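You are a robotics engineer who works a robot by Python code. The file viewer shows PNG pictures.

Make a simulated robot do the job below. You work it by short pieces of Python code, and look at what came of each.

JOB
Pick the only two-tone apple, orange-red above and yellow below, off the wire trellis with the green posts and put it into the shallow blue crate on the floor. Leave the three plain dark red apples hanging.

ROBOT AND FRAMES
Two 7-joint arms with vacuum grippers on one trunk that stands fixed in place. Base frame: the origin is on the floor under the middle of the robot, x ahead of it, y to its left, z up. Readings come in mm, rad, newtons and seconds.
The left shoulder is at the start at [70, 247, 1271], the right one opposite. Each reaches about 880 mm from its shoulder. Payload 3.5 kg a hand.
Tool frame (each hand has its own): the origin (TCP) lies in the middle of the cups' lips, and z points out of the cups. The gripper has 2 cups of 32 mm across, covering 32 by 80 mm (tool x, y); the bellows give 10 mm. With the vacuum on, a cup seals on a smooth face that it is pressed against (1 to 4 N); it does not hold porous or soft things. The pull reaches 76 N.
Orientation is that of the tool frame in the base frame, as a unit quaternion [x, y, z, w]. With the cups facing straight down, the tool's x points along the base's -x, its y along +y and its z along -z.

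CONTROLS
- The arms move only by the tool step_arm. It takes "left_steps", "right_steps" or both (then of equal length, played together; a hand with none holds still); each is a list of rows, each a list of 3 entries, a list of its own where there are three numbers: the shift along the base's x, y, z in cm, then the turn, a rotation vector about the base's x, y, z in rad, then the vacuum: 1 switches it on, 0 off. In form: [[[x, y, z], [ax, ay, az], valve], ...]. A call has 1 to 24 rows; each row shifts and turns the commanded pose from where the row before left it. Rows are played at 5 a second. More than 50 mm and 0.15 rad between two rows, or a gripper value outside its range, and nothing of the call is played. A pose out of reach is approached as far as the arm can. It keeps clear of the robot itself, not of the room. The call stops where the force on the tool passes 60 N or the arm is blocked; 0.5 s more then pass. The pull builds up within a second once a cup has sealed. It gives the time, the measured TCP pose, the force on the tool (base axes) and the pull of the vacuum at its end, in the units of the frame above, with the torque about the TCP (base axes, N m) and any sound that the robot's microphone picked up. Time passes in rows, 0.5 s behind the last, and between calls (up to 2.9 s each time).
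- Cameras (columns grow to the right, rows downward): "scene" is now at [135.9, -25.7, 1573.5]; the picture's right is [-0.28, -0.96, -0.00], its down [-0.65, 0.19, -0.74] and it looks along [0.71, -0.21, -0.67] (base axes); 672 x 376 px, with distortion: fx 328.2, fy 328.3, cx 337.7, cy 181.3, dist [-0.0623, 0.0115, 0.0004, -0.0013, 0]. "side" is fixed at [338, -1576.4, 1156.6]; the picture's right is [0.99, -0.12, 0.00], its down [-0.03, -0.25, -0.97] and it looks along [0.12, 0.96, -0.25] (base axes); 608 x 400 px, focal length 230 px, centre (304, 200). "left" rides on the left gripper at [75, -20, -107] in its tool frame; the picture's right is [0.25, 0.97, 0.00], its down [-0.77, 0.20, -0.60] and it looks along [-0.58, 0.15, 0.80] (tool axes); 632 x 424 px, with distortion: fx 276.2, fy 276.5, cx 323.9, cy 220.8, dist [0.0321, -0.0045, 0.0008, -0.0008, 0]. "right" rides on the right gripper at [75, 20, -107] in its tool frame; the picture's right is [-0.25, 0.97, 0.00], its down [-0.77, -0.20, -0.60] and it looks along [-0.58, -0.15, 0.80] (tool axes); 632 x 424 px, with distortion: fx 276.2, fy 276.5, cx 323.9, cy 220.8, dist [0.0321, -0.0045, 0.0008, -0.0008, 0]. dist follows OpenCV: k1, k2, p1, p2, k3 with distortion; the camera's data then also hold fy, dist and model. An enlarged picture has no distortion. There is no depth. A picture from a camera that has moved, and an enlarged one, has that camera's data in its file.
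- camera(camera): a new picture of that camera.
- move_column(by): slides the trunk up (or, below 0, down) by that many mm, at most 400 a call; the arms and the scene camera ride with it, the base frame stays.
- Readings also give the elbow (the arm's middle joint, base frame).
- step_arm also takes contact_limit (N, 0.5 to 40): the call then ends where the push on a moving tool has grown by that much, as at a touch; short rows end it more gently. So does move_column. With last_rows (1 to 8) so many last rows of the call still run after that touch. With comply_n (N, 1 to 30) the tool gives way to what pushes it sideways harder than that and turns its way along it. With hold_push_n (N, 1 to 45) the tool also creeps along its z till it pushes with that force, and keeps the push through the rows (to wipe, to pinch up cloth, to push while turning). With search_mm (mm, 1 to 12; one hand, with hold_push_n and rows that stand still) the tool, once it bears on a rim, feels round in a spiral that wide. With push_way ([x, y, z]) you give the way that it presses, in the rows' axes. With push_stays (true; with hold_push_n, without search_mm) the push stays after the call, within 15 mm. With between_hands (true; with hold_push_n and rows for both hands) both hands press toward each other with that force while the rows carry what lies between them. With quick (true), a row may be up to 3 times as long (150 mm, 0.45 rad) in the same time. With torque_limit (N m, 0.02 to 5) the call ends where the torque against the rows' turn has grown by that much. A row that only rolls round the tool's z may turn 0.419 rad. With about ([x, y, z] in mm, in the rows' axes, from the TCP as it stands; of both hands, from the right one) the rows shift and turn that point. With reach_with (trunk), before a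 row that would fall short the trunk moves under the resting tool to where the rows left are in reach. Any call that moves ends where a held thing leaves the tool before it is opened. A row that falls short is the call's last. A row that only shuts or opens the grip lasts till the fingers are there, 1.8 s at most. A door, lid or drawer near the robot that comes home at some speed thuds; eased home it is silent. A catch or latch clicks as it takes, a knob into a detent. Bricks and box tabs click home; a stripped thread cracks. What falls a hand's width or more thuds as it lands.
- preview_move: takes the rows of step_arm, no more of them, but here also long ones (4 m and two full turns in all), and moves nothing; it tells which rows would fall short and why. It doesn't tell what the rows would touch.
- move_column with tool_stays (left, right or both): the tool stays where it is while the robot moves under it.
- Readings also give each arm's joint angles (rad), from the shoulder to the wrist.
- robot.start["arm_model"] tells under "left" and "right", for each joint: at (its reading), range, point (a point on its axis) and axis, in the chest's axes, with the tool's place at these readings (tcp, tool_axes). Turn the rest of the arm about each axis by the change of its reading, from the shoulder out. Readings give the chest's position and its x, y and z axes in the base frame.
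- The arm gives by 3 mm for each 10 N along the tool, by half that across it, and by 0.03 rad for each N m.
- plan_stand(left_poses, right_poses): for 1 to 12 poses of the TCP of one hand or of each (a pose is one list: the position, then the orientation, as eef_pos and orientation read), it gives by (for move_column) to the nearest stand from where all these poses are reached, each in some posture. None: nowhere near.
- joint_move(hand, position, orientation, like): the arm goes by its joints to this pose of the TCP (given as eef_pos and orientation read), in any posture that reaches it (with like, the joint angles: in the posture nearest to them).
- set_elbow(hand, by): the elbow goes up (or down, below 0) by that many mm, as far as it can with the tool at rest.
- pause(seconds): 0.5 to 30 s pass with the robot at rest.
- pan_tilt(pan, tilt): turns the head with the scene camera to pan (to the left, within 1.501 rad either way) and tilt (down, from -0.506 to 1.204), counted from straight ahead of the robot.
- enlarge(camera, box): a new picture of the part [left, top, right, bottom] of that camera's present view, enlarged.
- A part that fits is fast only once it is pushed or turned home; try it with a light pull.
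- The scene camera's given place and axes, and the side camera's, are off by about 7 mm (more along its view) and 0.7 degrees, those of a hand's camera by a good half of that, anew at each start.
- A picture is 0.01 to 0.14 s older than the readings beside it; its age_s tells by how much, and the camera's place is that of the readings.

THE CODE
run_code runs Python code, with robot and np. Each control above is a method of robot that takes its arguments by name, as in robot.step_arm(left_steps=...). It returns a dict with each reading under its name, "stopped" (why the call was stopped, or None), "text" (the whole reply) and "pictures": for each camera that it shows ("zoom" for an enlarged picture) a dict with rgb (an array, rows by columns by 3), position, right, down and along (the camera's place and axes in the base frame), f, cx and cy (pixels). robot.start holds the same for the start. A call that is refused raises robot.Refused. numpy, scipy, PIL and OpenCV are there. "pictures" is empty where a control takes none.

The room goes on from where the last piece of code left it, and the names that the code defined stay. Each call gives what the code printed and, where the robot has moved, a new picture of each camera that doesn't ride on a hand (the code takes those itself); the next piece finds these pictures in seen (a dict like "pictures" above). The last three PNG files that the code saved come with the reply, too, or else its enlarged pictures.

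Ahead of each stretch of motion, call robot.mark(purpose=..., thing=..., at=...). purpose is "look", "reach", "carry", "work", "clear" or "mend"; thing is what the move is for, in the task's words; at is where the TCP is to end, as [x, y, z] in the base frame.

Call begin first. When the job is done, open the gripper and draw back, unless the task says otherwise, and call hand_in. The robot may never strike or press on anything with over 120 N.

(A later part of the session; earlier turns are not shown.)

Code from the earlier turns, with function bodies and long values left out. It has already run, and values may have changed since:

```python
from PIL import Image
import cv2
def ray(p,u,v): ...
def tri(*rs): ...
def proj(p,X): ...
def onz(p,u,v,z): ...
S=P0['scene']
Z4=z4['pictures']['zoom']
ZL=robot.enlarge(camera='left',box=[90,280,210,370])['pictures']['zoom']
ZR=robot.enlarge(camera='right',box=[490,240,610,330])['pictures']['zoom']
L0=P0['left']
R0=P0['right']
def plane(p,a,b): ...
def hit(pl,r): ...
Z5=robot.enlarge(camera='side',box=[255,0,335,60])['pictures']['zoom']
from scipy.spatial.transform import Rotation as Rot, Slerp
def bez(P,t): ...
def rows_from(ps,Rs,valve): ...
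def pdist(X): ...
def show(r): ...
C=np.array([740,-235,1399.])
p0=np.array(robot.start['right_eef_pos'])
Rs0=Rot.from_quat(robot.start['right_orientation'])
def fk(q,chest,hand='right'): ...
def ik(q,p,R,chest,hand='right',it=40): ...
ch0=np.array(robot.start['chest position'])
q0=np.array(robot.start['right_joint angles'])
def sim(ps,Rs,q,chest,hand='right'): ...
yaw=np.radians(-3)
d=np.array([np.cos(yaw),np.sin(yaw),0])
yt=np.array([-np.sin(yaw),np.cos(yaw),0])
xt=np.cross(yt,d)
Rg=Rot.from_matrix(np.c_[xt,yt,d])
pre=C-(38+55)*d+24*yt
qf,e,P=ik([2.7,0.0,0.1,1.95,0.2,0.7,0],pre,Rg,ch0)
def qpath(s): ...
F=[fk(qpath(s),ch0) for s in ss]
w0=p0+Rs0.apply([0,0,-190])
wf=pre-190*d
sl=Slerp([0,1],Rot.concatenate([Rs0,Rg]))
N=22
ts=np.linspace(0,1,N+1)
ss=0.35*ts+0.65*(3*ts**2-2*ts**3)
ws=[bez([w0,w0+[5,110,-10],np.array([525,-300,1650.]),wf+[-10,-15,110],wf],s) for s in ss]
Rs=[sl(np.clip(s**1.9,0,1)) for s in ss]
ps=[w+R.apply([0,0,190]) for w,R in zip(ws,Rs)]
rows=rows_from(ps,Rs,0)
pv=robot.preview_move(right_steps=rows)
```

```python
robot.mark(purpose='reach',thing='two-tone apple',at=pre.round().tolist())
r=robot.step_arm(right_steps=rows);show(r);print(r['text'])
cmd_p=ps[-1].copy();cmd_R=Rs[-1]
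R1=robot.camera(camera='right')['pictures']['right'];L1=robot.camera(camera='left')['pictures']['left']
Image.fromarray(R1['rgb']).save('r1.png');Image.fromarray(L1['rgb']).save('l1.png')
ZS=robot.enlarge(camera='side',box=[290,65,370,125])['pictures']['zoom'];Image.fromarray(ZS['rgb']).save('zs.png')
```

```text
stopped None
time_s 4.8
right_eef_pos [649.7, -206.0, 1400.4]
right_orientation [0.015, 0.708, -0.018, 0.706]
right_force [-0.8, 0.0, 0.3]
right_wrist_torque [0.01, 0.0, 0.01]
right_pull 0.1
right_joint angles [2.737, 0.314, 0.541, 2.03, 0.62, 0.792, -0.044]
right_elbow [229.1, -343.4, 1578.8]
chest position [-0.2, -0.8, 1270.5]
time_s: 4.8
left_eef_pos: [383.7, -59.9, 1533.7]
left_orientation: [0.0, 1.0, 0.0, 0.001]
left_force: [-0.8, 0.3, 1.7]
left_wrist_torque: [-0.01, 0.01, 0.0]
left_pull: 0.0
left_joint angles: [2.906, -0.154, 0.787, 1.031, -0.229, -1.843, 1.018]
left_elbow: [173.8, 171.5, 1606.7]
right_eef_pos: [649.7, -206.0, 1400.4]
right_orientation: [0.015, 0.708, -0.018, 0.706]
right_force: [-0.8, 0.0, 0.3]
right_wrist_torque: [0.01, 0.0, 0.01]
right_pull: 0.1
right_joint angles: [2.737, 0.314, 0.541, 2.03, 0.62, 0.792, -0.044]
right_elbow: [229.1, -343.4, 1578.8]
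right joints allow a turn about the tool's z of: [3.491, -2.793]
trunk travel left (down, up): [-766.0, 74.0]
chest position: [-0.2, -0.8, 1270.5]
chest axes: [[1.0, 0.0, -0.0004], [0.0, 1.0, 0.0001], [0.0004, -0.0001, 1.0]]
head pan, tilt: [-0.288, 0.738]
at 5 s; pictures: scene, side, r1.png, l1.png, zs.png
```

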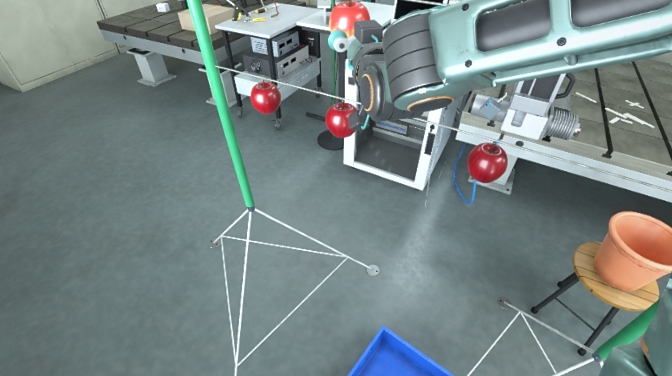

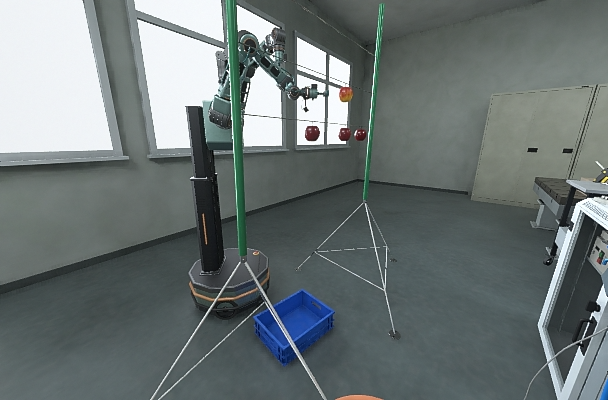

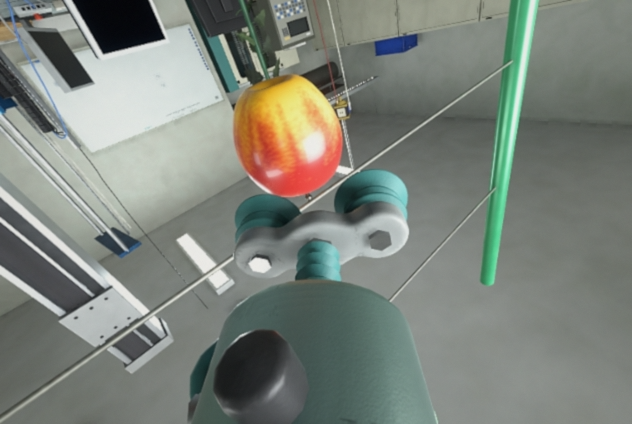

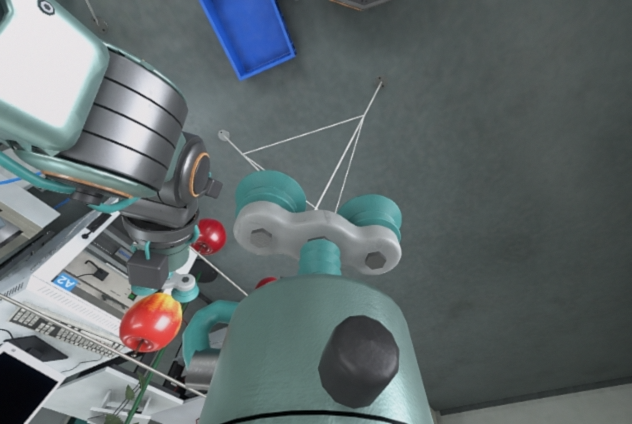

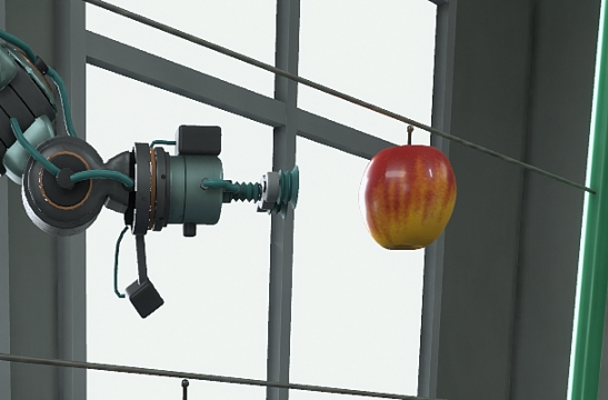

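```python
ZR1=robot.enlarge(camera='right',box=[200,60,440,240])['pictures']['zoom']
tcp=np.array(r['right_eef_pos']);Rt=Rot.from_quat(r['right_orientation'])
def ann(p,name,pts3,col=(0,255,0)):
    im=p['rgb'].copy()
    for X in pts3:
        u=proj(p,X);cv2.circle(im,(int(round(u[0])),int(round(u[1]))),1,col,-1)
    Image.fromarray(im).save(name)
def cups(tcp,Rt):
    return [tcp+Rt.apply([16*np.cos(a),y+16*np.sin(a),0]) for y in(-24,24) for a in np.linspace(0,6.28,24)]
print('centre',tri(ray(R1,288,135),ray(L0,151,322),ray(R0,550,282)), tri(ray(R1,288,135),ray(L0,151,322),ray(R0,550,282),ray(ZS,408,196)))
print('knob',tri(ray(R1,309,197),ray(ZL,243,350),ray(ZR,425,338)))
ring=[C+38*np.array([np.cos(a),np.sin(a),0]) for a in np.linspace(0,6.28,40)]
ann(ZR1,'a1.png',cups(tcp,Rt)+ring);ann(ZS,'a2.png',cups(tcp,Rt)+ring)
ZL1=robot.enlarge(camera='left',box=[80,255,240,375])['pictures']['zoom'];ann(ZL1,'a3.png',cups(tcp,Rt)+ring)
```

```text
centre (array([ 744.2853879 , -235.03539155, 1393.7973554 ]), [3.8, 3.2, 5.2]) (array([ 740.23859876, -235.23267758, 1397.27329119]), [8.2, 2.1, 3.2, 6.7])
knob (array([ 743.43770451, -235.00388445, 1445.97981952]), [1.0, 1.6, 2.4])
at 5 s; pictures: a1.png, a2.png, a3.png
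```

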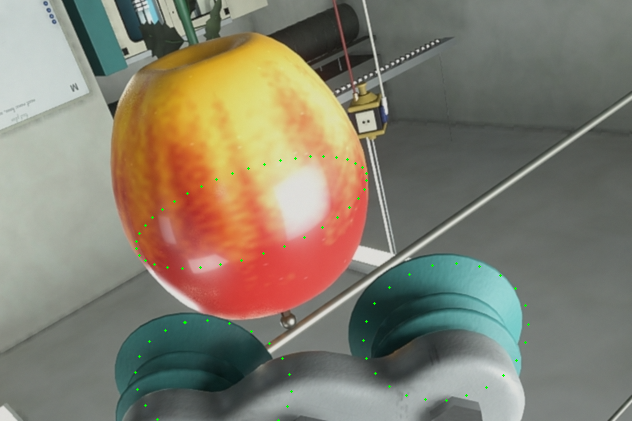

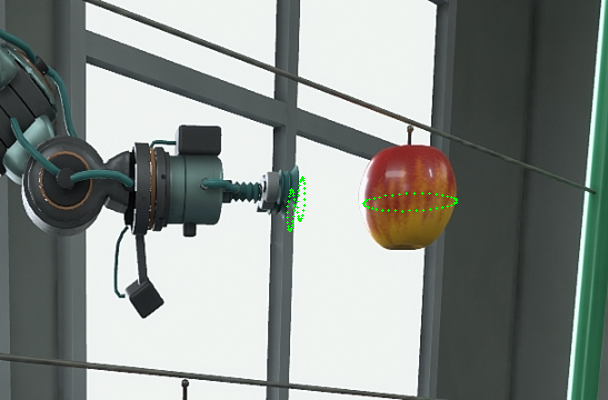

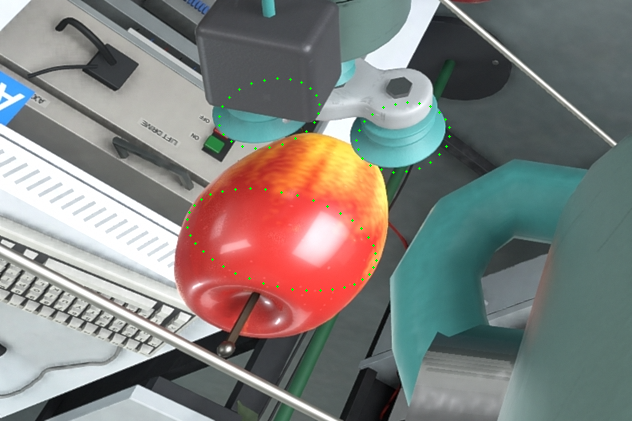

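```python
C=np.array([744.5,-232.5,1398.]);K=np.array([744.5,-232.5,1447.])
goal=C-(38.5-9)*d+24*yt
delta=goal-tcp;print(goal,delta)
fr=np.array([.2,.2,.2,.15,.1,.08,.07])
rows=[[(delta*f/10).tolist(),[0,0,0],1] for f in fr]+[[[0,0,0],[0,0,0],1]]*3
robot.mark(purpose='reach',thing='two-tone apple',at=goal.round().tolist())
r=robot.step_arm(right_steps=rows,contact_limit=4);show(r)
def looks(box=[300,65,380,125]):
    global R1,ZS,ZL1
    R1=robot.camera(camera='right')['pictures']['right'];Image.fromarray(R1['rgb']).save('r1.png')
    ZL1=robot.enlarge(camera='left',box=[60,235,260,385])['pictures']['zoom'];Image.fromarray(ZL1['rgb']).save('l1.png')
    ZS=robot.enlarge(camera='side',box=box)['pictures']['zoom'];Image.fromarray(ZS['rgb']).save('zs.png')
looks()
```

```text
[ 716.29649167 -206.98898046 1398.        ] [66.59649167 -0.98898046 -2.4       ]
stopped None
time_s 8.3
right_eef_pos [714.8, -208.7, 1397.5]
right_orientation [0.026, 0.707, -0.025, 0.706]
right_force [-0.4, -0.6, 0.9]
right_wrist_torque [-0.04, 0.04, -0.83]
right_pull 37.6
right_joint angles [2.602, 0.264, 0.517, 1.789, 0.522, 0.733, -0.133]
right_elbow [272.3, -324.3, 1555.4]
chest position [-0.8, -0.7, 1270.5]
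at 8 s; pictures: scene, side, r1.png, l1.png, zs.png
```

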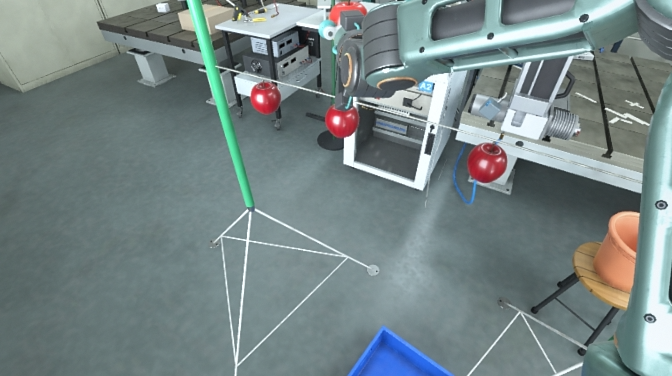

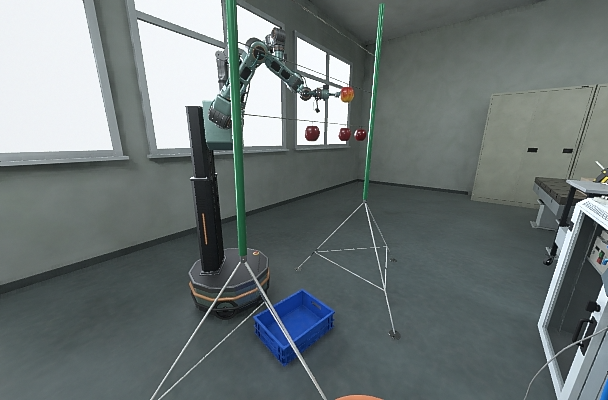

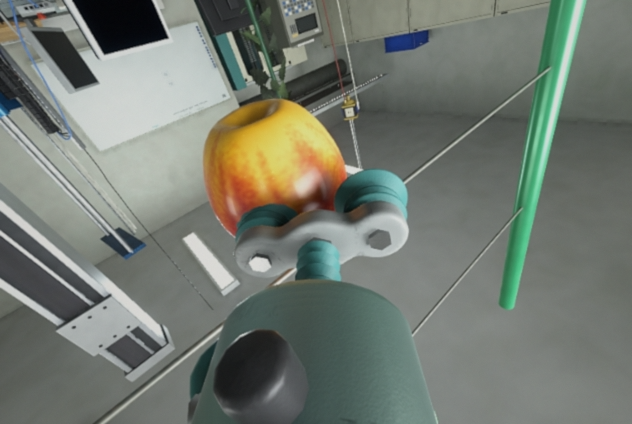

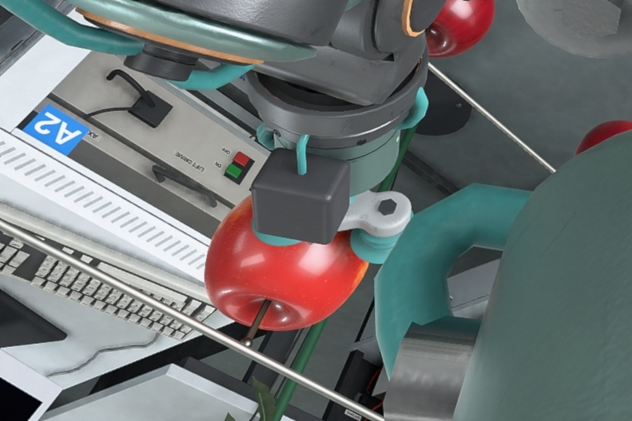

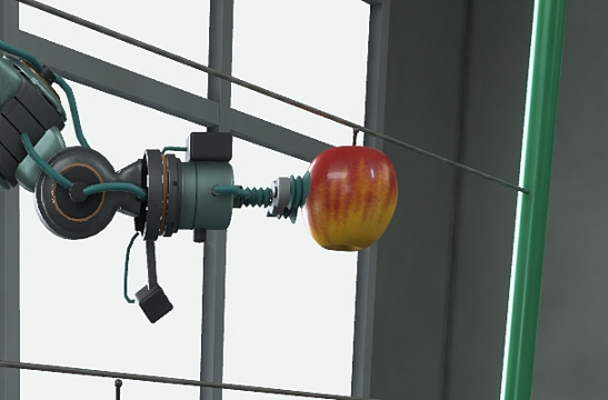

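```python
tcp=np.array(r['right_eef_pos'])
print('knob check',proj(ZS,K)+[-9,-11])
n=10;rows=[]
for i in range(n):
    th=0.6*(i+.5)/n
    rows.append([(0.06*np.array([-np.sin(th),0,-np.cos(th)])).tolist(),(yt*0.06).tolist(),1])
about=(K-tcp).tolist()
end=K+Rot.from_rotvec(yt*0.6).apply(tcp-K)+10*np.sum([x[0] for x in rows],0)
print(end)
robot.mark(purpose='work',thing='two-tone apple',at=end.round().tolist())
r=robot.step_arm(right_steps=rows,about=about,contact_limit=18);show(r)
print([l for l in r['text'].split('\n') if not l.startswith(('left','right_','chest','head','trunk'))])
looks([295,50,385,120])
```

```text
knob check [340.87077319 128.98320533]
[ 690.5321823  -207.51972902 1417.94883047]
stopped None
time_s 10.7
right_eef_pos [691.5, -205.5, 1417.8]
right_orientation [0.023, 0.885, -0.012, 0.465]
right_force [0.2, -0.3, -0.1]
right_wrist_torque [-0.5, 0.04, -0.64]
right_pull 37.5
right_joint angles [2.714, 0.237, 0.572, 1.532, 0.663, -0.192, -0.243]
right_elbow [238.0, -315.6, 1584.8]
chest position [-0.8, -0.6, 1270.5]
['time_s: 10.7', "right joints allow a turn about the tool's z of: [3.665, -3.316]"]
at 11 s; pictures: scene, side, r1.png, l1.png, zs.png
```

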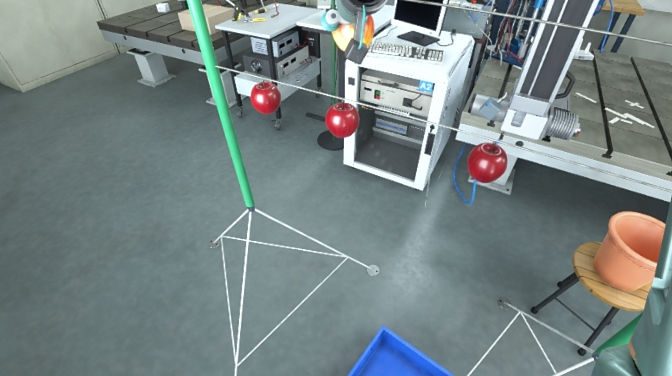

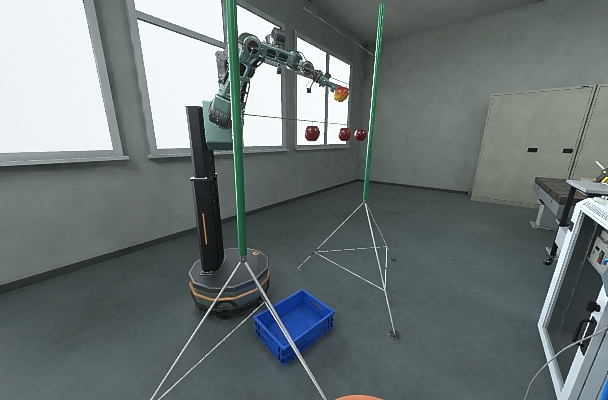

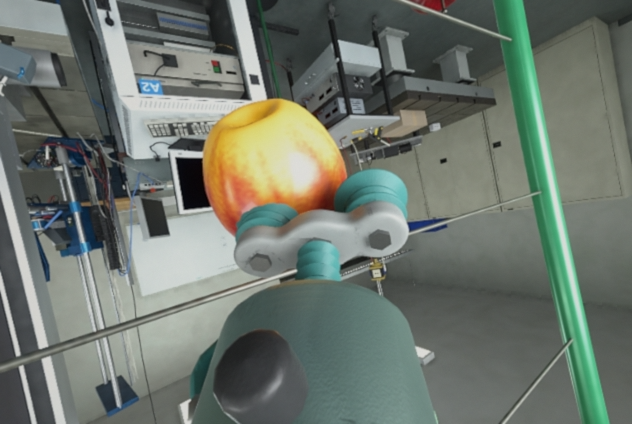

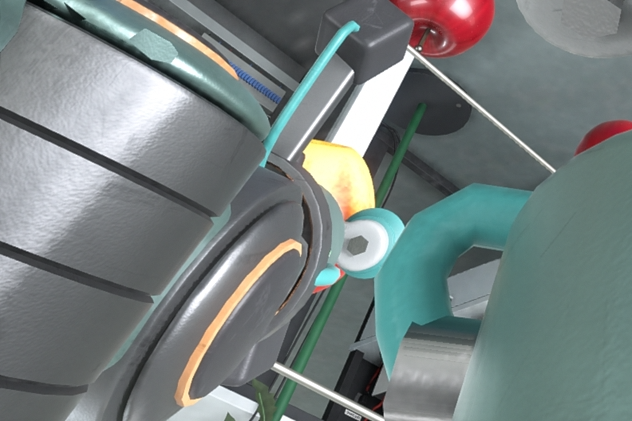

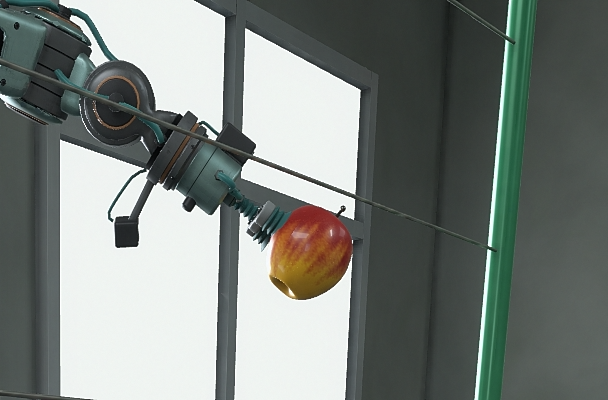

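```python
cor=[tri(ray(Z4,464,146),ray(S,384,326),ray(L0,240,80),ray(R0,349,85))[0],tri(ray(Z4,334,56),ray(L0,297,55),ray(R0,394,29))[0],tri(ray(Z4,258,296),ray(R0,286,23))[0]]
print(np.round(cor),'centre',(cor[1]+cor[2])/2)
print('feet',onz(S,502,302,0),onz(S,374,270,0),onz(S,213,244,0))
tcp=np.array(r['right_eef_pos']);Rt=Rot.from_quat(r['right_orientation']);q1=np.array(r['right_joint angles'])
Rd=Rot.from_rotvec([0,0,-0.2])*Rot.from_quat([0,1,0,0])
over=np.array([418,-345,770.])
N=24
ts=np.linspace(0,1,N+1);ss=0.25*ts+0.75*(3*ts**2-2*ts**3)
Pc=[tcp,tcp+[-170,10,-60],np.array([420,-260,1200.]),over]
tt=np.linspace(0,1,400);B=np.array([bez(Pc,t) for t in tt]);Ls=np.r_[0,np.cumsum(np.linalg.norm(np.diff(B,axis=0),axis=1))]
ps=[bez(Pc,np.interp(s*Ls[-1],Ls,tt)) for s in ss]
sl=Slerp([0,1],Rot.concatenate([Rt,Rd]));Rs=[sl(1-(1-min(s/0.8,1))**1.6) for s in ss]
rows=rows_from(ps,Rs,1)
sim(ps,Rs,q1,ch0)
A1=np.array([520,-451,1183.]);A2=np.array([747,-223,1185.])
print([(round(pdist(a)),round(np.linalg.norm(a-A1)),round(np.linalg.norm(a-A2))) for a in [p+R.apply([0,-24,33]) for p,R in zip(ps,Rs)]])
print([(round(float(np.linalg.norm(r_[0])),2),round(float(np.linalg.norm(r_[1])),3)) for r_ in rows])
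pv=robot.preview_move(right_steps=rows);print(pv['text'])
print(robot.plan_stand(right_poses=[[418,-345,75]+Rd.as_quat().tolist(),[418,-345,300]+Rd.as_quat().tolist()])['text'])
```

```text
[[ 681. -409.  131.]
 [ 507. -167.  133.]
 [ 359. -644.  146.]] centre [ 433.23122741 -405.3132814   139.62483443]
feet [  663.21109234 -1067.3193214      0.        ] [1038.2031638  -502.05260843    0.        ] [1472.1820136   349.43078539    0.        ]
[ 692. -206. 1418.] [ 2.71  0.24  0.57  1.53  0.66 -0.19 -0.24] 0.0 elb [ 239. -314. 1579.] wr [ 535. -197. 1526.] clr 26
[ 681. -205. 1414.] [ 2.73  0.24  0.58  1.55  0.68 -0.21 -0.23] 0.0 elb [ 234. -316. 1581.] wr [ 528. -197. 1526.] clr 34
[ 666. -205. 1408.] [ 2.75  0.25  0.59  1.59  0.7  -0.24 -0.21] 0.0 elb [ 227. -319. 1585.] wr [ 518. -196. 1526.] clr 45
[ 647. -205. 1399.] [ 2.78  0.26  0.59  1.64  0.72 -0.28 -0.19] 0.0 elb [ 218. -323. 1588.] wr [ 504. -196. 1524.] clr 59
[ 624. -206. 1386.] [ 2.81  0.28  0.6   1.71  0.75 -0.32 -0.17] 0.0 elb [ 208. -329. 1591.] wr [ 490. -197. 1520.] clr 75
[ 599. -208. 1370.] [ 2.83  0.3   0.61  1.78  0.77 -0.36 -0.14] 0.0 elb [ 200. -337. 1592.] wr [ 475. -199. 1513.] clr 91
[ 574. -212. 1349.] [ 2.85  0.33  0.62  1.85  0.79 -0.39 -0.1 ] 0.0 elb [ 193. -347. 1592.] wr [ 460. -203. 1500.] clr 106
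[ 549. -217. 1323.] [ 2.86  0.36  0.62  1.94  0.8  -0.41 -0.07] 0.0 elb [ 189. -358. 1590.] wr [ 447. -209. 1483.] clr 120
[ 526. -225. 1293.] [ 2.85  0.4   0.61  2.01  0.81 -0.42 -0.04] 0.0 elb [ 190. -370. 1585.] wr [ 437. -217. 1460.] clr 131
[ 505. -233. 1258.] [ 2.83  0.43  0.59  2.09  0.81 -0.42 -0.01] 0.0 elb [ 195. -382. 1578.] wr [ 429. -226. 1433.] clr 139
[ 487. -242. 1221.] [ 2.79  0.47  0.57  2.15  0.8  -0.4   0.01] 0.0 elb [ 206. -393. 1569.] wr [ 424. -236. 1401.] clr 141
[ 471. -252. 1182.] [ 2.74  0.49  0.54  2.2   0.78 -0.36  0.02] 0.0 elb [ 221. -403. 1556.] wr [ 422. -247. 1365.] clr 141
[ 459. -263. 1141.] [ 2.66  0.52  0.5   2.23  0.76 -0.31  0.02] 0.0 elb [ 240. -412. 1540.] wr [ 421. -258. 1327.] clr 139
[ 448. -273. 1100.] [ 2.58  0.54  0.46  2.24  0.74 -0.25  0.01] 0.0 elb [ 261. -419. 1520.] wr [ 421. -270. 1288.] clr 136
[ 440. -283. 1058.] [ 2.48  0.56  0.43  2.24  0.71 -0.2  -0.02] 0.0 elb [ 283. -425. 1497.] wr [ 422. -280. 1248.] clr 132
[ 434. -292. 1018.] [ 2.37  0.57  0.4   2.21  0.68 -0.14 -0.05] 0.0 elb [ 304. -430. 1472.] wr [ 423. -291. 1207.] clr 127
[ 429. -301.  978.] [ 2.27  0.58  0.37  2.18  0.65 -0.08 -0.09] 0.0 elb [ 322. -433. 1444.] wr [ 424. -301. 1168.] clr 123
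[ 425. -309.  940.] [ 2.16  0.59  0.35  2.13  0.61 -0.03 -0.12] 0.0 elb [ 337. -436. 1416.] wr [ 424. -309. 1130.] clr 118
[ 422. -317.  905.] [ 2.07  0.59  0.34  2.08  0.57  0.02 -0.16] 0.0 elb [ 349. -438. 1388.] wr [ 422. -317. 1095.] clr 114
[ 421. -324.  872.] [ 1.97  0.59  0.33  2.03  0.53  0.06 -0.19] 0.0 elb [ 358. -439. 1362.] wr [ 421. -324. 1062.] clr 111
[ 419. -330.  843.] [ 1.89  0.59  0.33  1.97  0.49  0.09 -0.23] 0.0 elb [ 365. -439. 1338.] wr [ 419. -330. 1033.] clr 107
[ 419. -335.  818.] [ 1.82  0.59  0.33  1.92  0.46  0.1  -0.25] 0.0 elb [ 370. -438. 1317.] wr [ 419. -335. 1008.] clr 104
[ 418. -340.  797.] [ 1.76  0.59  0.33  1.87  0.43  0.11 -0.27] 0.0 elb [ 373. -437. 1299.] wr [ 418. -340.  987.] clr 101
[ 418. -343.  781.] [ 1.71  0.58  0.33  1.83  0.41  0.11 -0.29] 0.0 elb [ 375. -435. 1285.] wr [ 418. -343.  971.] clr 99
[ 418. -345.  770.] [ 1.68  0.58  0.33  1.8   0.39  0.11 -0.29] 0.0 elb [ 376. -434. 1276.] wr [ 418. -345.  960.] clr 98
[(17, 366, 216), (25, 358, 214), (36, 346, 210), (51, 330, 207), (67, 311, 205), (85, 289, 205), (102, 265, 208), (117, 240, 214), (130, 217, 225), (141, 198, 239), (149, 186, 257), (155, 182, 278), (158, 189, 303), (160, 206, 329), (160, 229, 357), (159, 256, 386), (157, 286, 414), (155, 316, 443), (151, 346, 469), (147, 374, 495), (144, 400, 518), (141, 422, 538), (138, 441, 555), (136, 456, 568), (135, 466, 577)]
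[(1.09, 0.028), (1.64, 0.041), (2.14, 0.052), (2.59, 0.062), (2.99, 0.069), (3.34, 0.075), (3.64, 0.078), (3.88, 0.079), (4.08, 0.078), (4.24, 0.076), (4.34, 0.071), (4.39, 0.066), (4.39, 0.058), (4.34, 0.05), (4.24, 0.041), (4.09, 0.031), (3.89, 0.019), (3.64, 0.004), (3.34, 0.0), (2.99, 0.0), (2.59, 0.0), (2.14, 0.0), (1.64, 0.0), (1.09, 0.0)]
every row is in reach
by: -600.0
at 11 s; pictures: scene, side
```

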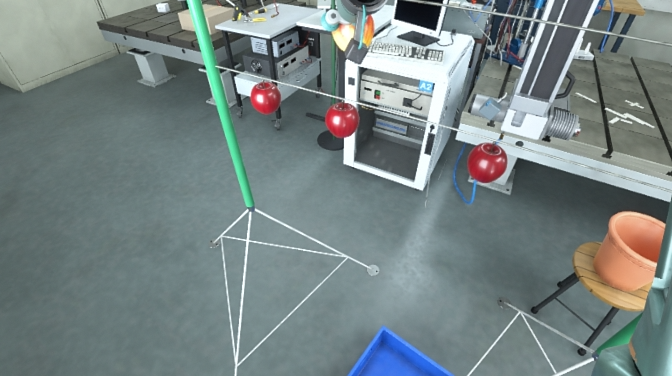

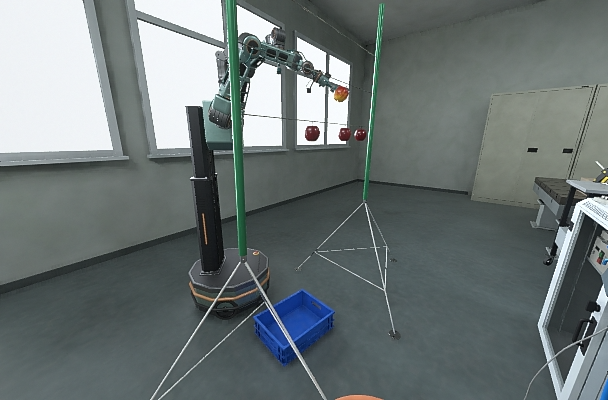

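```python
over=np.array([410,-235,900.]);Rd=Rot.from_rotvec([0,0,-0.1])*Rot.from_quat([0,1,0,0])
N=22
ts=np.linspace(0,1,N+1);ss=0.25*ts+0.75*(3*ts**2-2*ts**3)
Pc=[tcp,tcp+[-170,5,-60],np.array([415,-230,1220.]),over]
B=np.array([bez(Pc,t) for t in tt]);Ls=np.r_[0,np.cumsum(np.linalg.norm(np.diff(B,axis=0),axis=1))]
ps=[bez(Pc,np.interp(s*Ls[-1],Ls,tt)) for s in ss]
sl=Slerp([0,1],Rot.concatenate([Rt,Rd]));Rs=[sl(1-(1-min(s/0.9,1))**1.6) for s in ss]
rows=rows_from(ps,Rs,1)
sim(ps[::2],Rs[::2],q1,ch0)
pv=robot.preview_move(right_steps=rows);print(pv['text'])
if 'every row' in pv['text']:
    robot.mark(purpose='carry',thing='two-tone apple',at=over.tolist())
    r=robot.step_arm(right_steps=rows);show(r)
    print('elbow clearance',pdist(r['right_elbow']))
    R2=robot.camera(camera='right')['pictures']['right'];Image.fromarray(R2['rgb']).save('r2.png')
```

```text
[ 692. -206. 1418.] [ 2.71  0.24  0.57  1.53  0.66 -0.19 -0.24] 0.0 elb [ 239. -314. 1579.] wr [ 535. -197. 1526.] clr 26
[ 668. -205. 1409.] [ 2.75  0.25  0.58  1.58  0.69 -0.25 -0.23] 0.0 elb [ 228. -319. 1584.] wr [ 519. -197. 1527.] clr 44
[ 627. -205. 1390.] [ 2.8   0.28  0.6   1.69  0.74 -0.33 -0.19] 0.0 elb [ 210. -328. 1590.] wr [ 493. -198. 1524.] clr 72
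[ 577. -207. 1357.] [ 2.85  0.32  0.62  1.82  0.79 -0.42 -0.14] 0.0 elb [ 193. -343. 1593.] wr [ 464. -200. 1509.] clr 106
[ 526. -212. 1309.] [ 2.86  0.37  0.63  1.98  0.81 -0.48 -0.08] 0.0 elb [ 186. -361. 1590.] wr [ 438. -206. 1477.] clr 139
[ 483. -217. 1245.] [ 2.82  0.43  0.63  2.13  0.8  -0.47 -0.01] 0.0 elb [ 198. -378. 1579.] wr [ 421. -213. 1425.] clr 162
[ 451. -223. 1173.] [ 2.71  0.46  0.6   2.23  0.76 -0.4   0.05] 0.0 elb [ 230. -389. 1558.] wr [ 413. -221. 1359.] clr 173
[ 430. -228. 1099.] [ 2.55  0.46  0.56  2.28  0.72 -0.29  0.06] 0.0 elb [ 275. -390. 1527.] wr [ 412. -227. 1288.] clr 179
[ 419. -231. 1030.] [ 2.36  0.44  0.51  2.27  0.67 -0.17  0.05] 0.0 elb [ 320. -386. 1486.] wr [ 413. -231. 1220.] clr 181
[ 413. -233.  970.] [ 2.2   0.42  0.48  2.22  0.63 -0.06  0.03] 0.0 elb [ 354. -381. 1442.] wr [ 413. -233. 1160.] clr 181
[ 411. -235.  925.] [2.07 0.41 0.46 2.17 0.6  0.03 0.01] 0.0 elb [ 376. -376. 1406.] wr [ 411. -235. 1116.] clr 182
[ 410. -235.  900.] [ 2.    0.4   0.45  2.13  0.57  0.08 -0.01] 0.0 elb [ 386. -372. 1384.] wr [ 410. -235. 1090.] clr 182
every row is in reach
stopped None
time_s 15.8
right_eef_pos [409.9, -235.7, 898.0]
right_orientation [0.046, 0.999, -0.001, 0.001]
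right_force [0.5, -0.6, -0.2]
right_wrist_torque [-0.86, 0.08, 0.03]
right_pull 38.0
right_joint angles [1.997, 0.398, 0.45, 2.136, 0.572, 0.082, -0.021]
right_elbow [389.5, -374.0, 1382.3]
chest position [-0.6, -0.6, 1270.5]
elbow clearance 147.43176387739516
at 16 s; pictures: scene, side, r2.png
```

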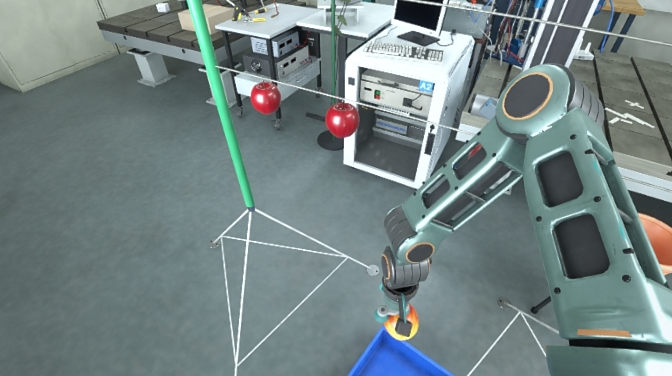

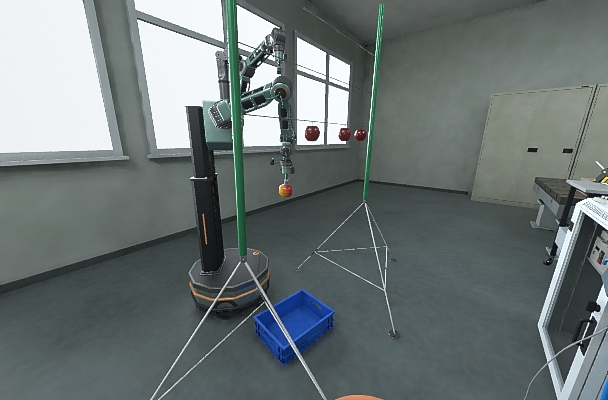

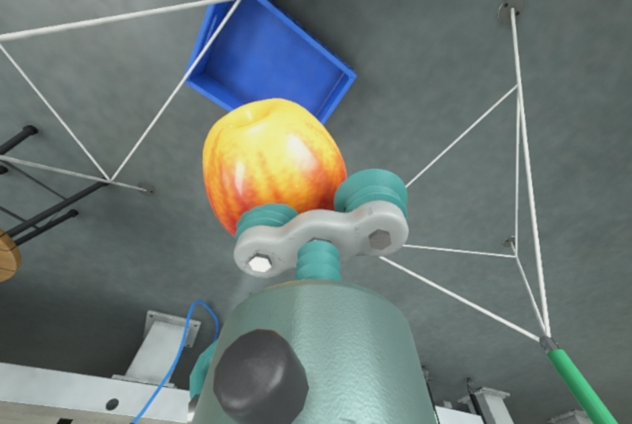

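```python
print('junction near crate',tri(ray(R2,238,2),ray(Z4,187,107)))
print('junction far',tri(ray(R2,110,181),ray(S,521,313)))
print('crate corners',tri(ray(R2,357,76),ray(Z4,334,56)),tri(ray(R2,184,83),ray(Z4,258,296)))
ZE=robot.enlarge(camera='side',box=[230,60,380,210])['pictures']['zoom'];Image.fromarray(ZE['rgb']).save('ze.png')
L2=robot.camera(camera='left')['pictures']['left'];Image.fromarray(L2['rgb']).save('l2.png')
print(proj(ZE,r['right_elbow']),proj(ZE,r['right_eef_pos']),ZE['f'])
```

```text
junction near crate (array([ 261.86497149, -381.94434324,  224.98069563]), [4.2, 4.2])
junction far (array([ 499.82555709, -918.10385531,  295.44231227]), [1.4, 1.4])
crate corners (array([ 506.5160375 , -171.75882766,  141.71783059]), [3.4, 3.4]) (array([ 356.85531073, -637.34163622,  139.26870573]), [5.4, 5.4])
[246.70193385  85.06484984] [258.37208933 334.80903979] 613.1
at 16 s; pictures: ze.png, l2.png
```

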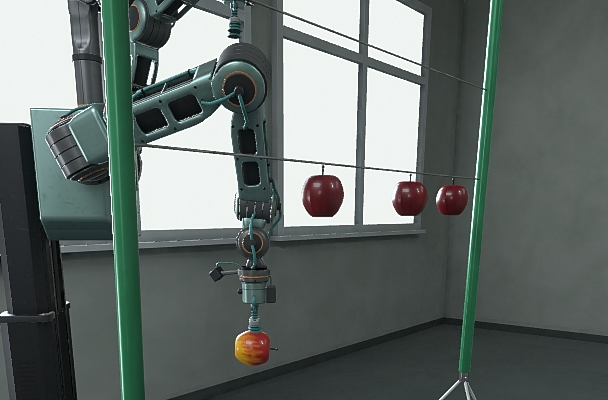

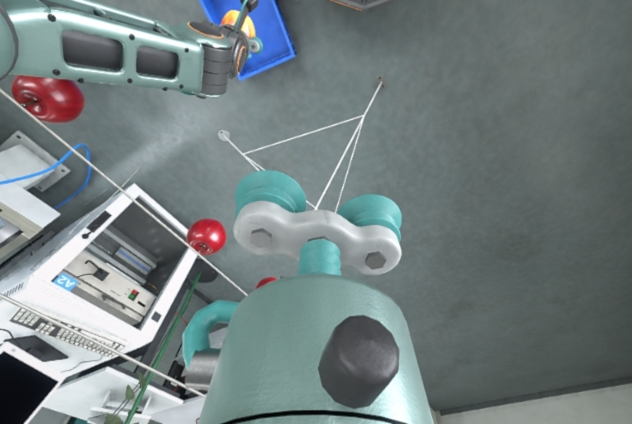

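```python
robot.mark(purpose='carry',thing='two-tone apple',at=[410,-236,338])
r=robot.move_column(by=-400);print(r['stopped'],r['right_pull'],r['right_eef_pos'])
if r['stopped'] is None and r['right_pull']>30:
    r=robot.move_column(by=-160)
show(r)
R3=robot.camera(camera='right')['pictures']['right'];Image.fromarray(R3['rgb']).save('r3.png')
ZC=robot.enlarge(camera='side',box=[215,235,375,375])['pictures']['zoom'];Image.fromarray(ZC['rgb']).save('zc.png')
```

```text
None 37.8 [408.8, -235.4, 498.5]
stopped None
time_s 24.4
right_eef_pos [409.3, -235.4, 338.5]
right_orientation [0.05, 0.999, 0.001, 0.002]
right_force [0.3, 0.6, 0.4]
right_wrist_torque [-0.84, 0.07, 0.04]
right_pull 37.7
right_joint angles [2.009, 0.368, 0.414, 2.14, 0.529, 0.082, -0.003]
right_elbow [388.7, -363.2, 827.5]
chest position [0.2, -0.5, 711.2]
at 24 s; pictures: scene, side, r3.png, zc.png
```

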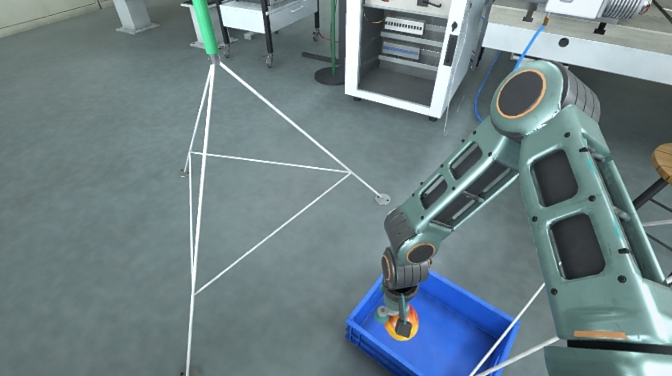

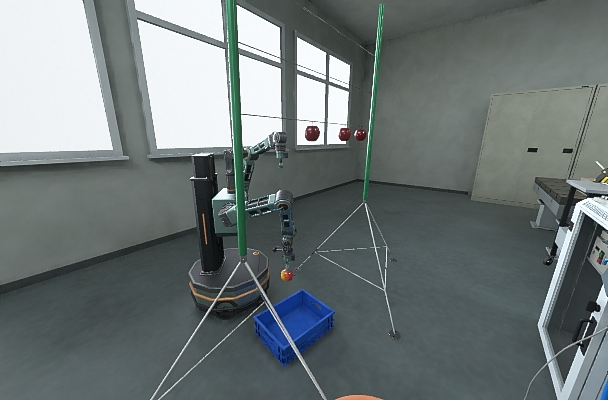

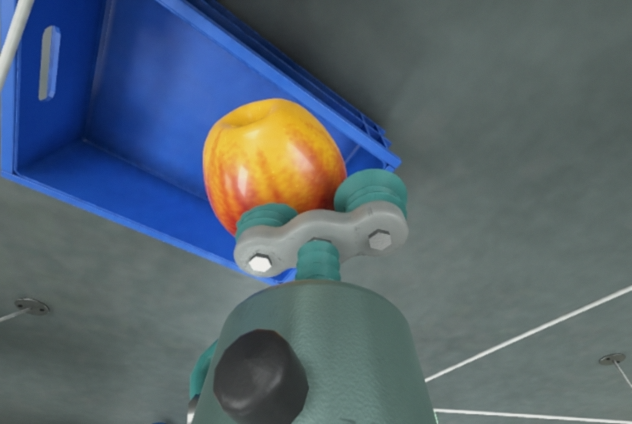

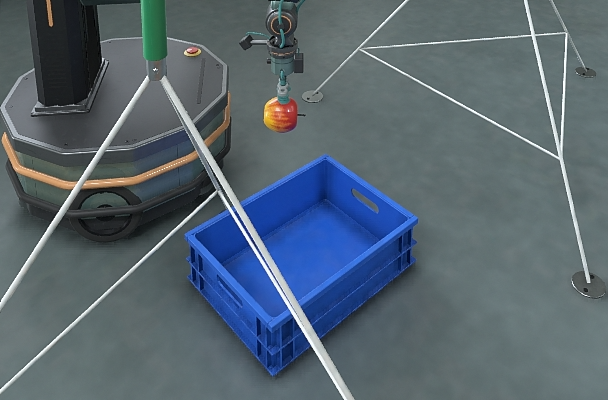

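```python
S3=seen['scene']
print(tri(ray(R3,402,163),ray(R2,357,76),ray(S3,346,321),ray(Z4,334,56)))
print(tri(ray(R3,1,175),ray(R2,184,83),ray(Z4,258,296)))
print('inner floor corner',onz(R3,84,138,5),onz(ZC,324,198,5))
pleg=plane(S3,(545,284),(471,375))
leg=[hit(pleg,ray(R2,*uv)) for uv in [(0,40),(238,2)]]+[hit(pleg,ray(R3,*uv)) for uv in [(22,0),(0,70)]]
print('leg',np.round(leg))
tcp=np.array(r['right_eef_pos']);Rt=Rot.from_quat(r['right_orientation']);q1=np.array(r['right_joint angles']);ch1=np.array(r['chest position'])
low=np.array([470,-358,100.])
N=14
ts=np.linspace(0,1,N+1);ss=0.2*ts+0.8*(3*ts**2-2*ts**3)
ps=[bez([tcp,tcp+[35,-70,-15],low+[0,0,160],low],s) for s in ss];Rs=[Rt]*(N+1)
rows=rows_from(ps,Rs,1)
sim(ps[::2],Rs[::2],q1,ch1)
pv=robot.preview_move(right_steps=rows+[[[0,0,-3.5],[0,0,0],1]]);print(pv['text'])
```

```text
(array([ 508.676988  , -167.23948404,  137.5229374 ]), [3.2, 4.7, 7.0, 4.9])
(array([ 357.2141601 , -636.37147738,  136.94007624]), [1.9, 5.4, 5.8])
inner floor corner [ 363.43269444 -628.08408859    5.        ] [ 500.81710942 -159.65540704    5.        ]
leg [[ 288. -395.  806.]
 [ 272. -368.  286.]
 [ 274. -377.  231.]
 [ 296. -427.  230.]]
[ 409. -235.  338.] [ 2.01  0.37  0.41  2.14  0.53  0.08 -0.  ] 0.0 elb [ 388. -364.  829.] wr [ 408. -236.  528.] clr 182
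[ 417. -250.  334.] [ 2.01  0.4   0.39  2.11  0.52  0.07 -0.06] 0.0 elb [ 385. -374.  826.] wr [ 416. -251.  524.] clr 167
[ 430. -278.  322.] [ 1.98  0.44  0.34  2.04  0.49  0.04 -0.15] 0.0 elb [ 381. -391.  816.] wr [ 430. -278.  512.] clr 137
[ 446. -309.  294.] [ 1.92  0.48  0.3   1.93  0.44  0.02 -0.25] 0.0 elb [ 382. -404.  793.] wr [ 445. -309.  484.] clr 105
[ 459. -335.  249.] [ 1.8   0.5   0.29  1.78  0.38 -0.01 -0.33] 0.0 elb [ 387. -409.  754.] wr [ 458. -335.  439.] clr 77
[ 467. -351.  191.] [ 1.63  0.48  0.29  1.59  0.32 -0.03 -0.38] 0.0 elb [ 392. -404.  700.] wr [ 466. -351.  381.] clr 60
[ 470. -357.  133.] [ 1.46  0.45  0.31  1.4   0.26 -0.06 -0.39] 0.0 elb [ 391. -392.  646.] wr [ 469. -358.  323.] clr 54
[ 470. -358.  100.] [ 1.36  0.42  0.33  1.28  0.23 -0.09 -0.39] 0.0 elb [ 387. -382.  612.] wr [ 469. -358.  290.] clr 53
every row is in reach
at 24 s; pictures: scene, side
```

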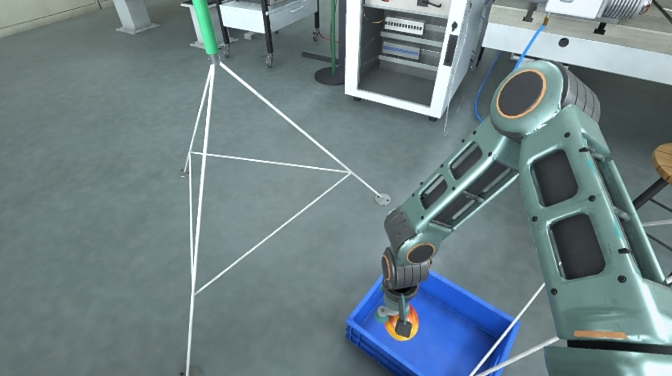

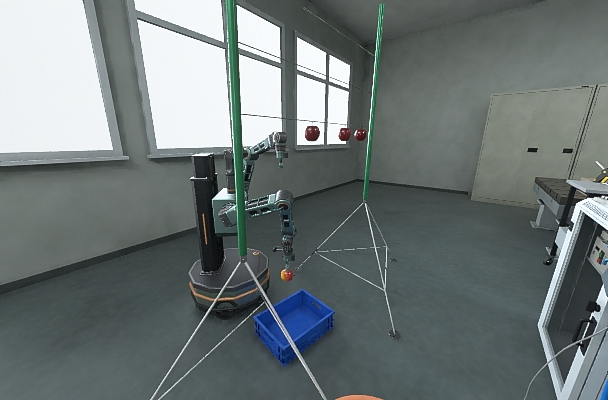

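```python
robot.mark(purpose='carry',thing='two-tone apple',at=[470,-358,78])
r=robot.step_arm(right_steps=rows);show(r)
if r['stopped'] is None and r['right_pull']>30:
    r=robot.step_arm(right_steps=[[[0,0,-0.3],[0,0,0],1]]*12,contact_limit=3.5);show(r)
R4=robot.camera(camera='right')['pictures']['right'];Image.fromarray(R4['rgb']).save('r4.png')
ZC=robot.enlarge(camera='side',box=[235,265,355,370])['pictures']['zoom'];Image.fromarray(ZC['rgb']).save('zc.png')
```

```text
stopped None
time_s 27.6
right_eef_pos [469.5, -358.4, 101.5]
right_orientation [0.05, 0.999, 0.002, 0.002]
right_force [-1.0, -0.8, -0.5]
right_wrist_torque [-0.81, 0.1, 0.01]
right_pull 37.6
right_joint angles [1.363, 0.407, 0.302, 1.278, 0.211, -0.093, -0.379]
right_elbow [388.6, -379.4, 613.3]
chest position [-0.6, -0.7, 711.8]
stopped stopped in row 9 (right hand): the force on the tool changed by as much as was asked; the commanded pose now lies on the row's line, as far along as the tool got
time_s 29.9
right_eef_pos [471.1, -358.1, 79.9]
right_orientation [0.049, 0.999, 0.001, 0.002]
right_force [0.4, -0.3, 0.1]
right_wrist_torque [-0.84, 0.05, 0.04]
right_pull 37.9
right_joint angles [1.295, 0.384, 0.309, 1.189, 0.194, -0.117, -0.374]
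right_elbow [383.8, -372.0, 594.5]
chest position [-0.7, -0.6, 711.7]
at 30 s; pictures: scene, side, r4.png, zc.png
```

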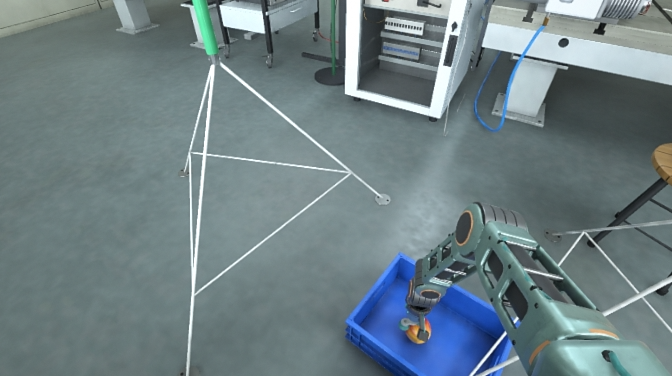

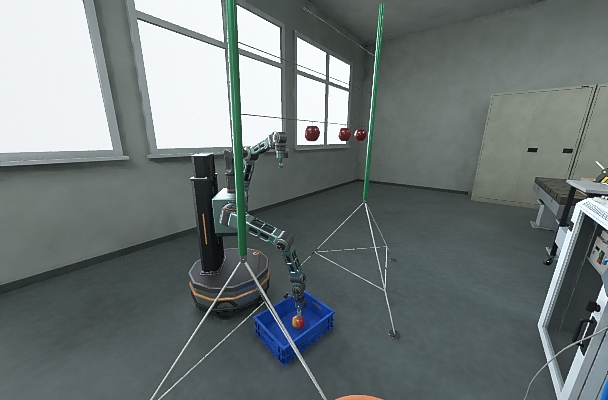

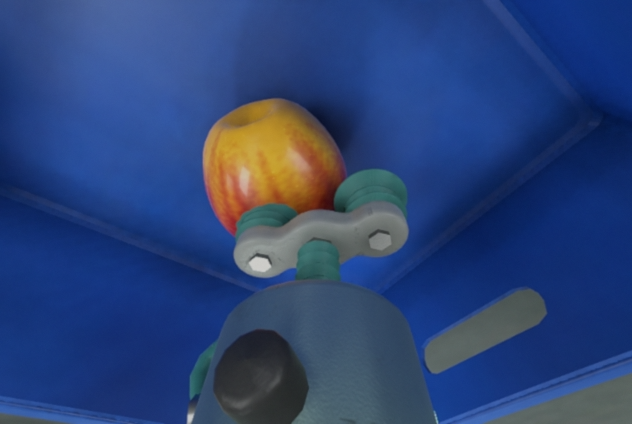

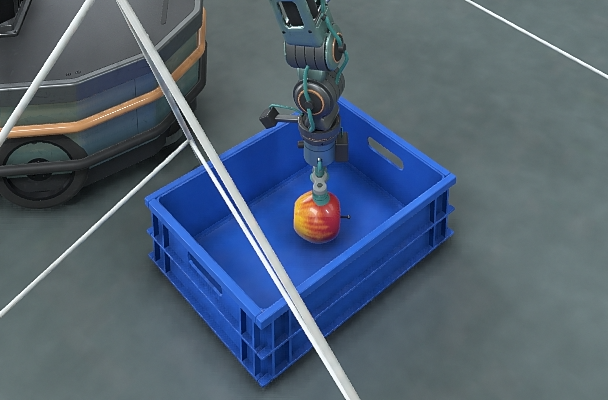

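```python
tcp=np.array(r['right_eef_pos']);up=tcp+[-10,30,210]
N=10
ts=np.linspace(0,1,N+1);ss=0.1*ts+0.9*(3*ts**2-2*ts**3)
ps=[bez([tcp,tcp+[0,0,110],up],s) for s in ss]
rows=[[[0,0,0],[0,0,0],0]]*4+rows_from(ps,[Rt]*(N+1),0)
robot.mark(purpose='clear',thing='two-tone apple',at=up.round().tolist())
r=robot.step_arm(right_steps=rows);show(r)
print([l for l in r['text'].split('\n') if not l.startswith(('left','right_','chest','head','trunk'))])
R5=robot.camera(camera='right')['pictures']['right'];Image.fromarray(R5['rgb']).save('r5.png')
ZC=robot.enlarge(camera='side',box=[230,275,360,375])['pictures']['zoom'];Image.fromarray(ZC['rgb']).save('zc.png')
ZT=robot.enlarge(camera='side',box=[290,65,390,150])['pictures']['zoom'];Image.fromarray(ZT['rgb']).save('zt.png')
```

```text
stopped None
time_s 33.3
right_eef_pos [459.8, -327.6, 289.8]
right_orientation [0.05, 0.999, 0.001, 0.002]
right_force [-1.0, 0.2, 0.4]
right_wrist_torque [0.0, 0.01, -0.01]
right_pull 0.1
right_joint angles [1.923, 0.478, 0.253, 1.869, 0.396, -0.035, -0.284]
right_elbow [381.4, -403.9, 791.4]
chest position [-0.1, 0.4, 709.6]
['time_s: 33.3', "right joints allow a turn about the tool's z of: [3.491, -3.142]"]
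at 33 s; pictures: scene, side, r5.png, zc.png, zt.png
```

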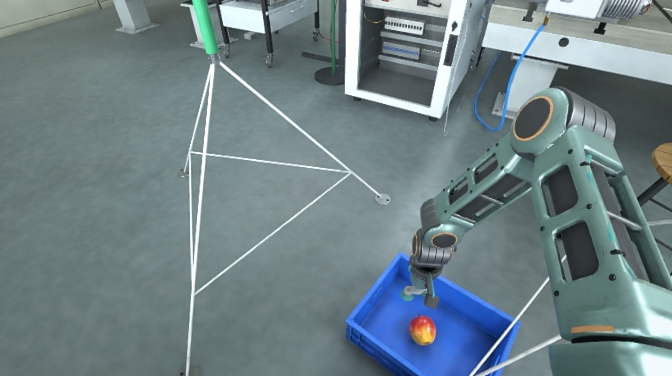

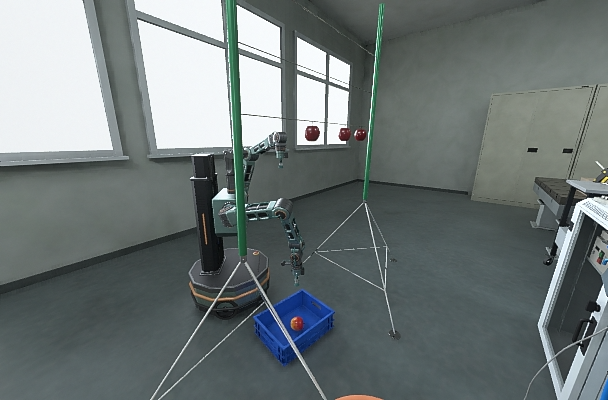

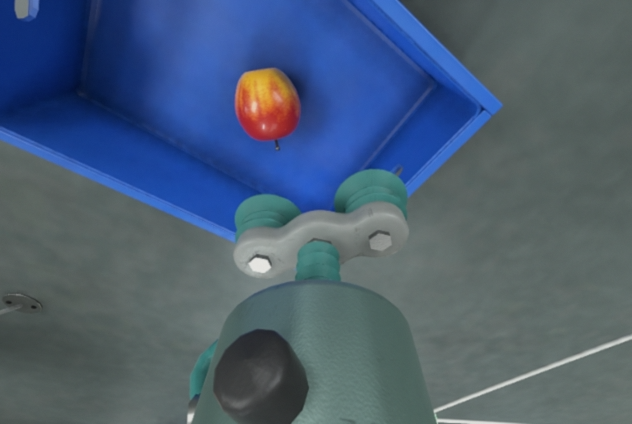

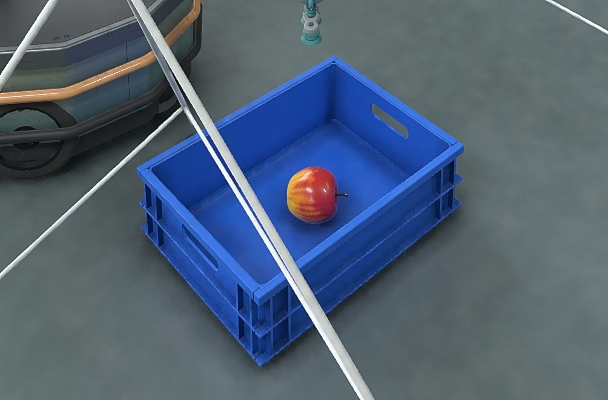

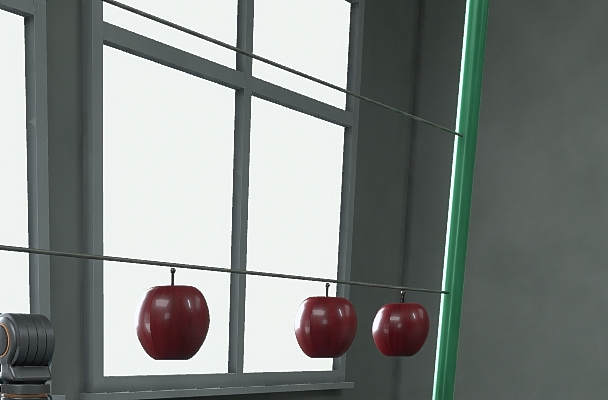

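Request:
hand_in()

```text
Handed in.
```

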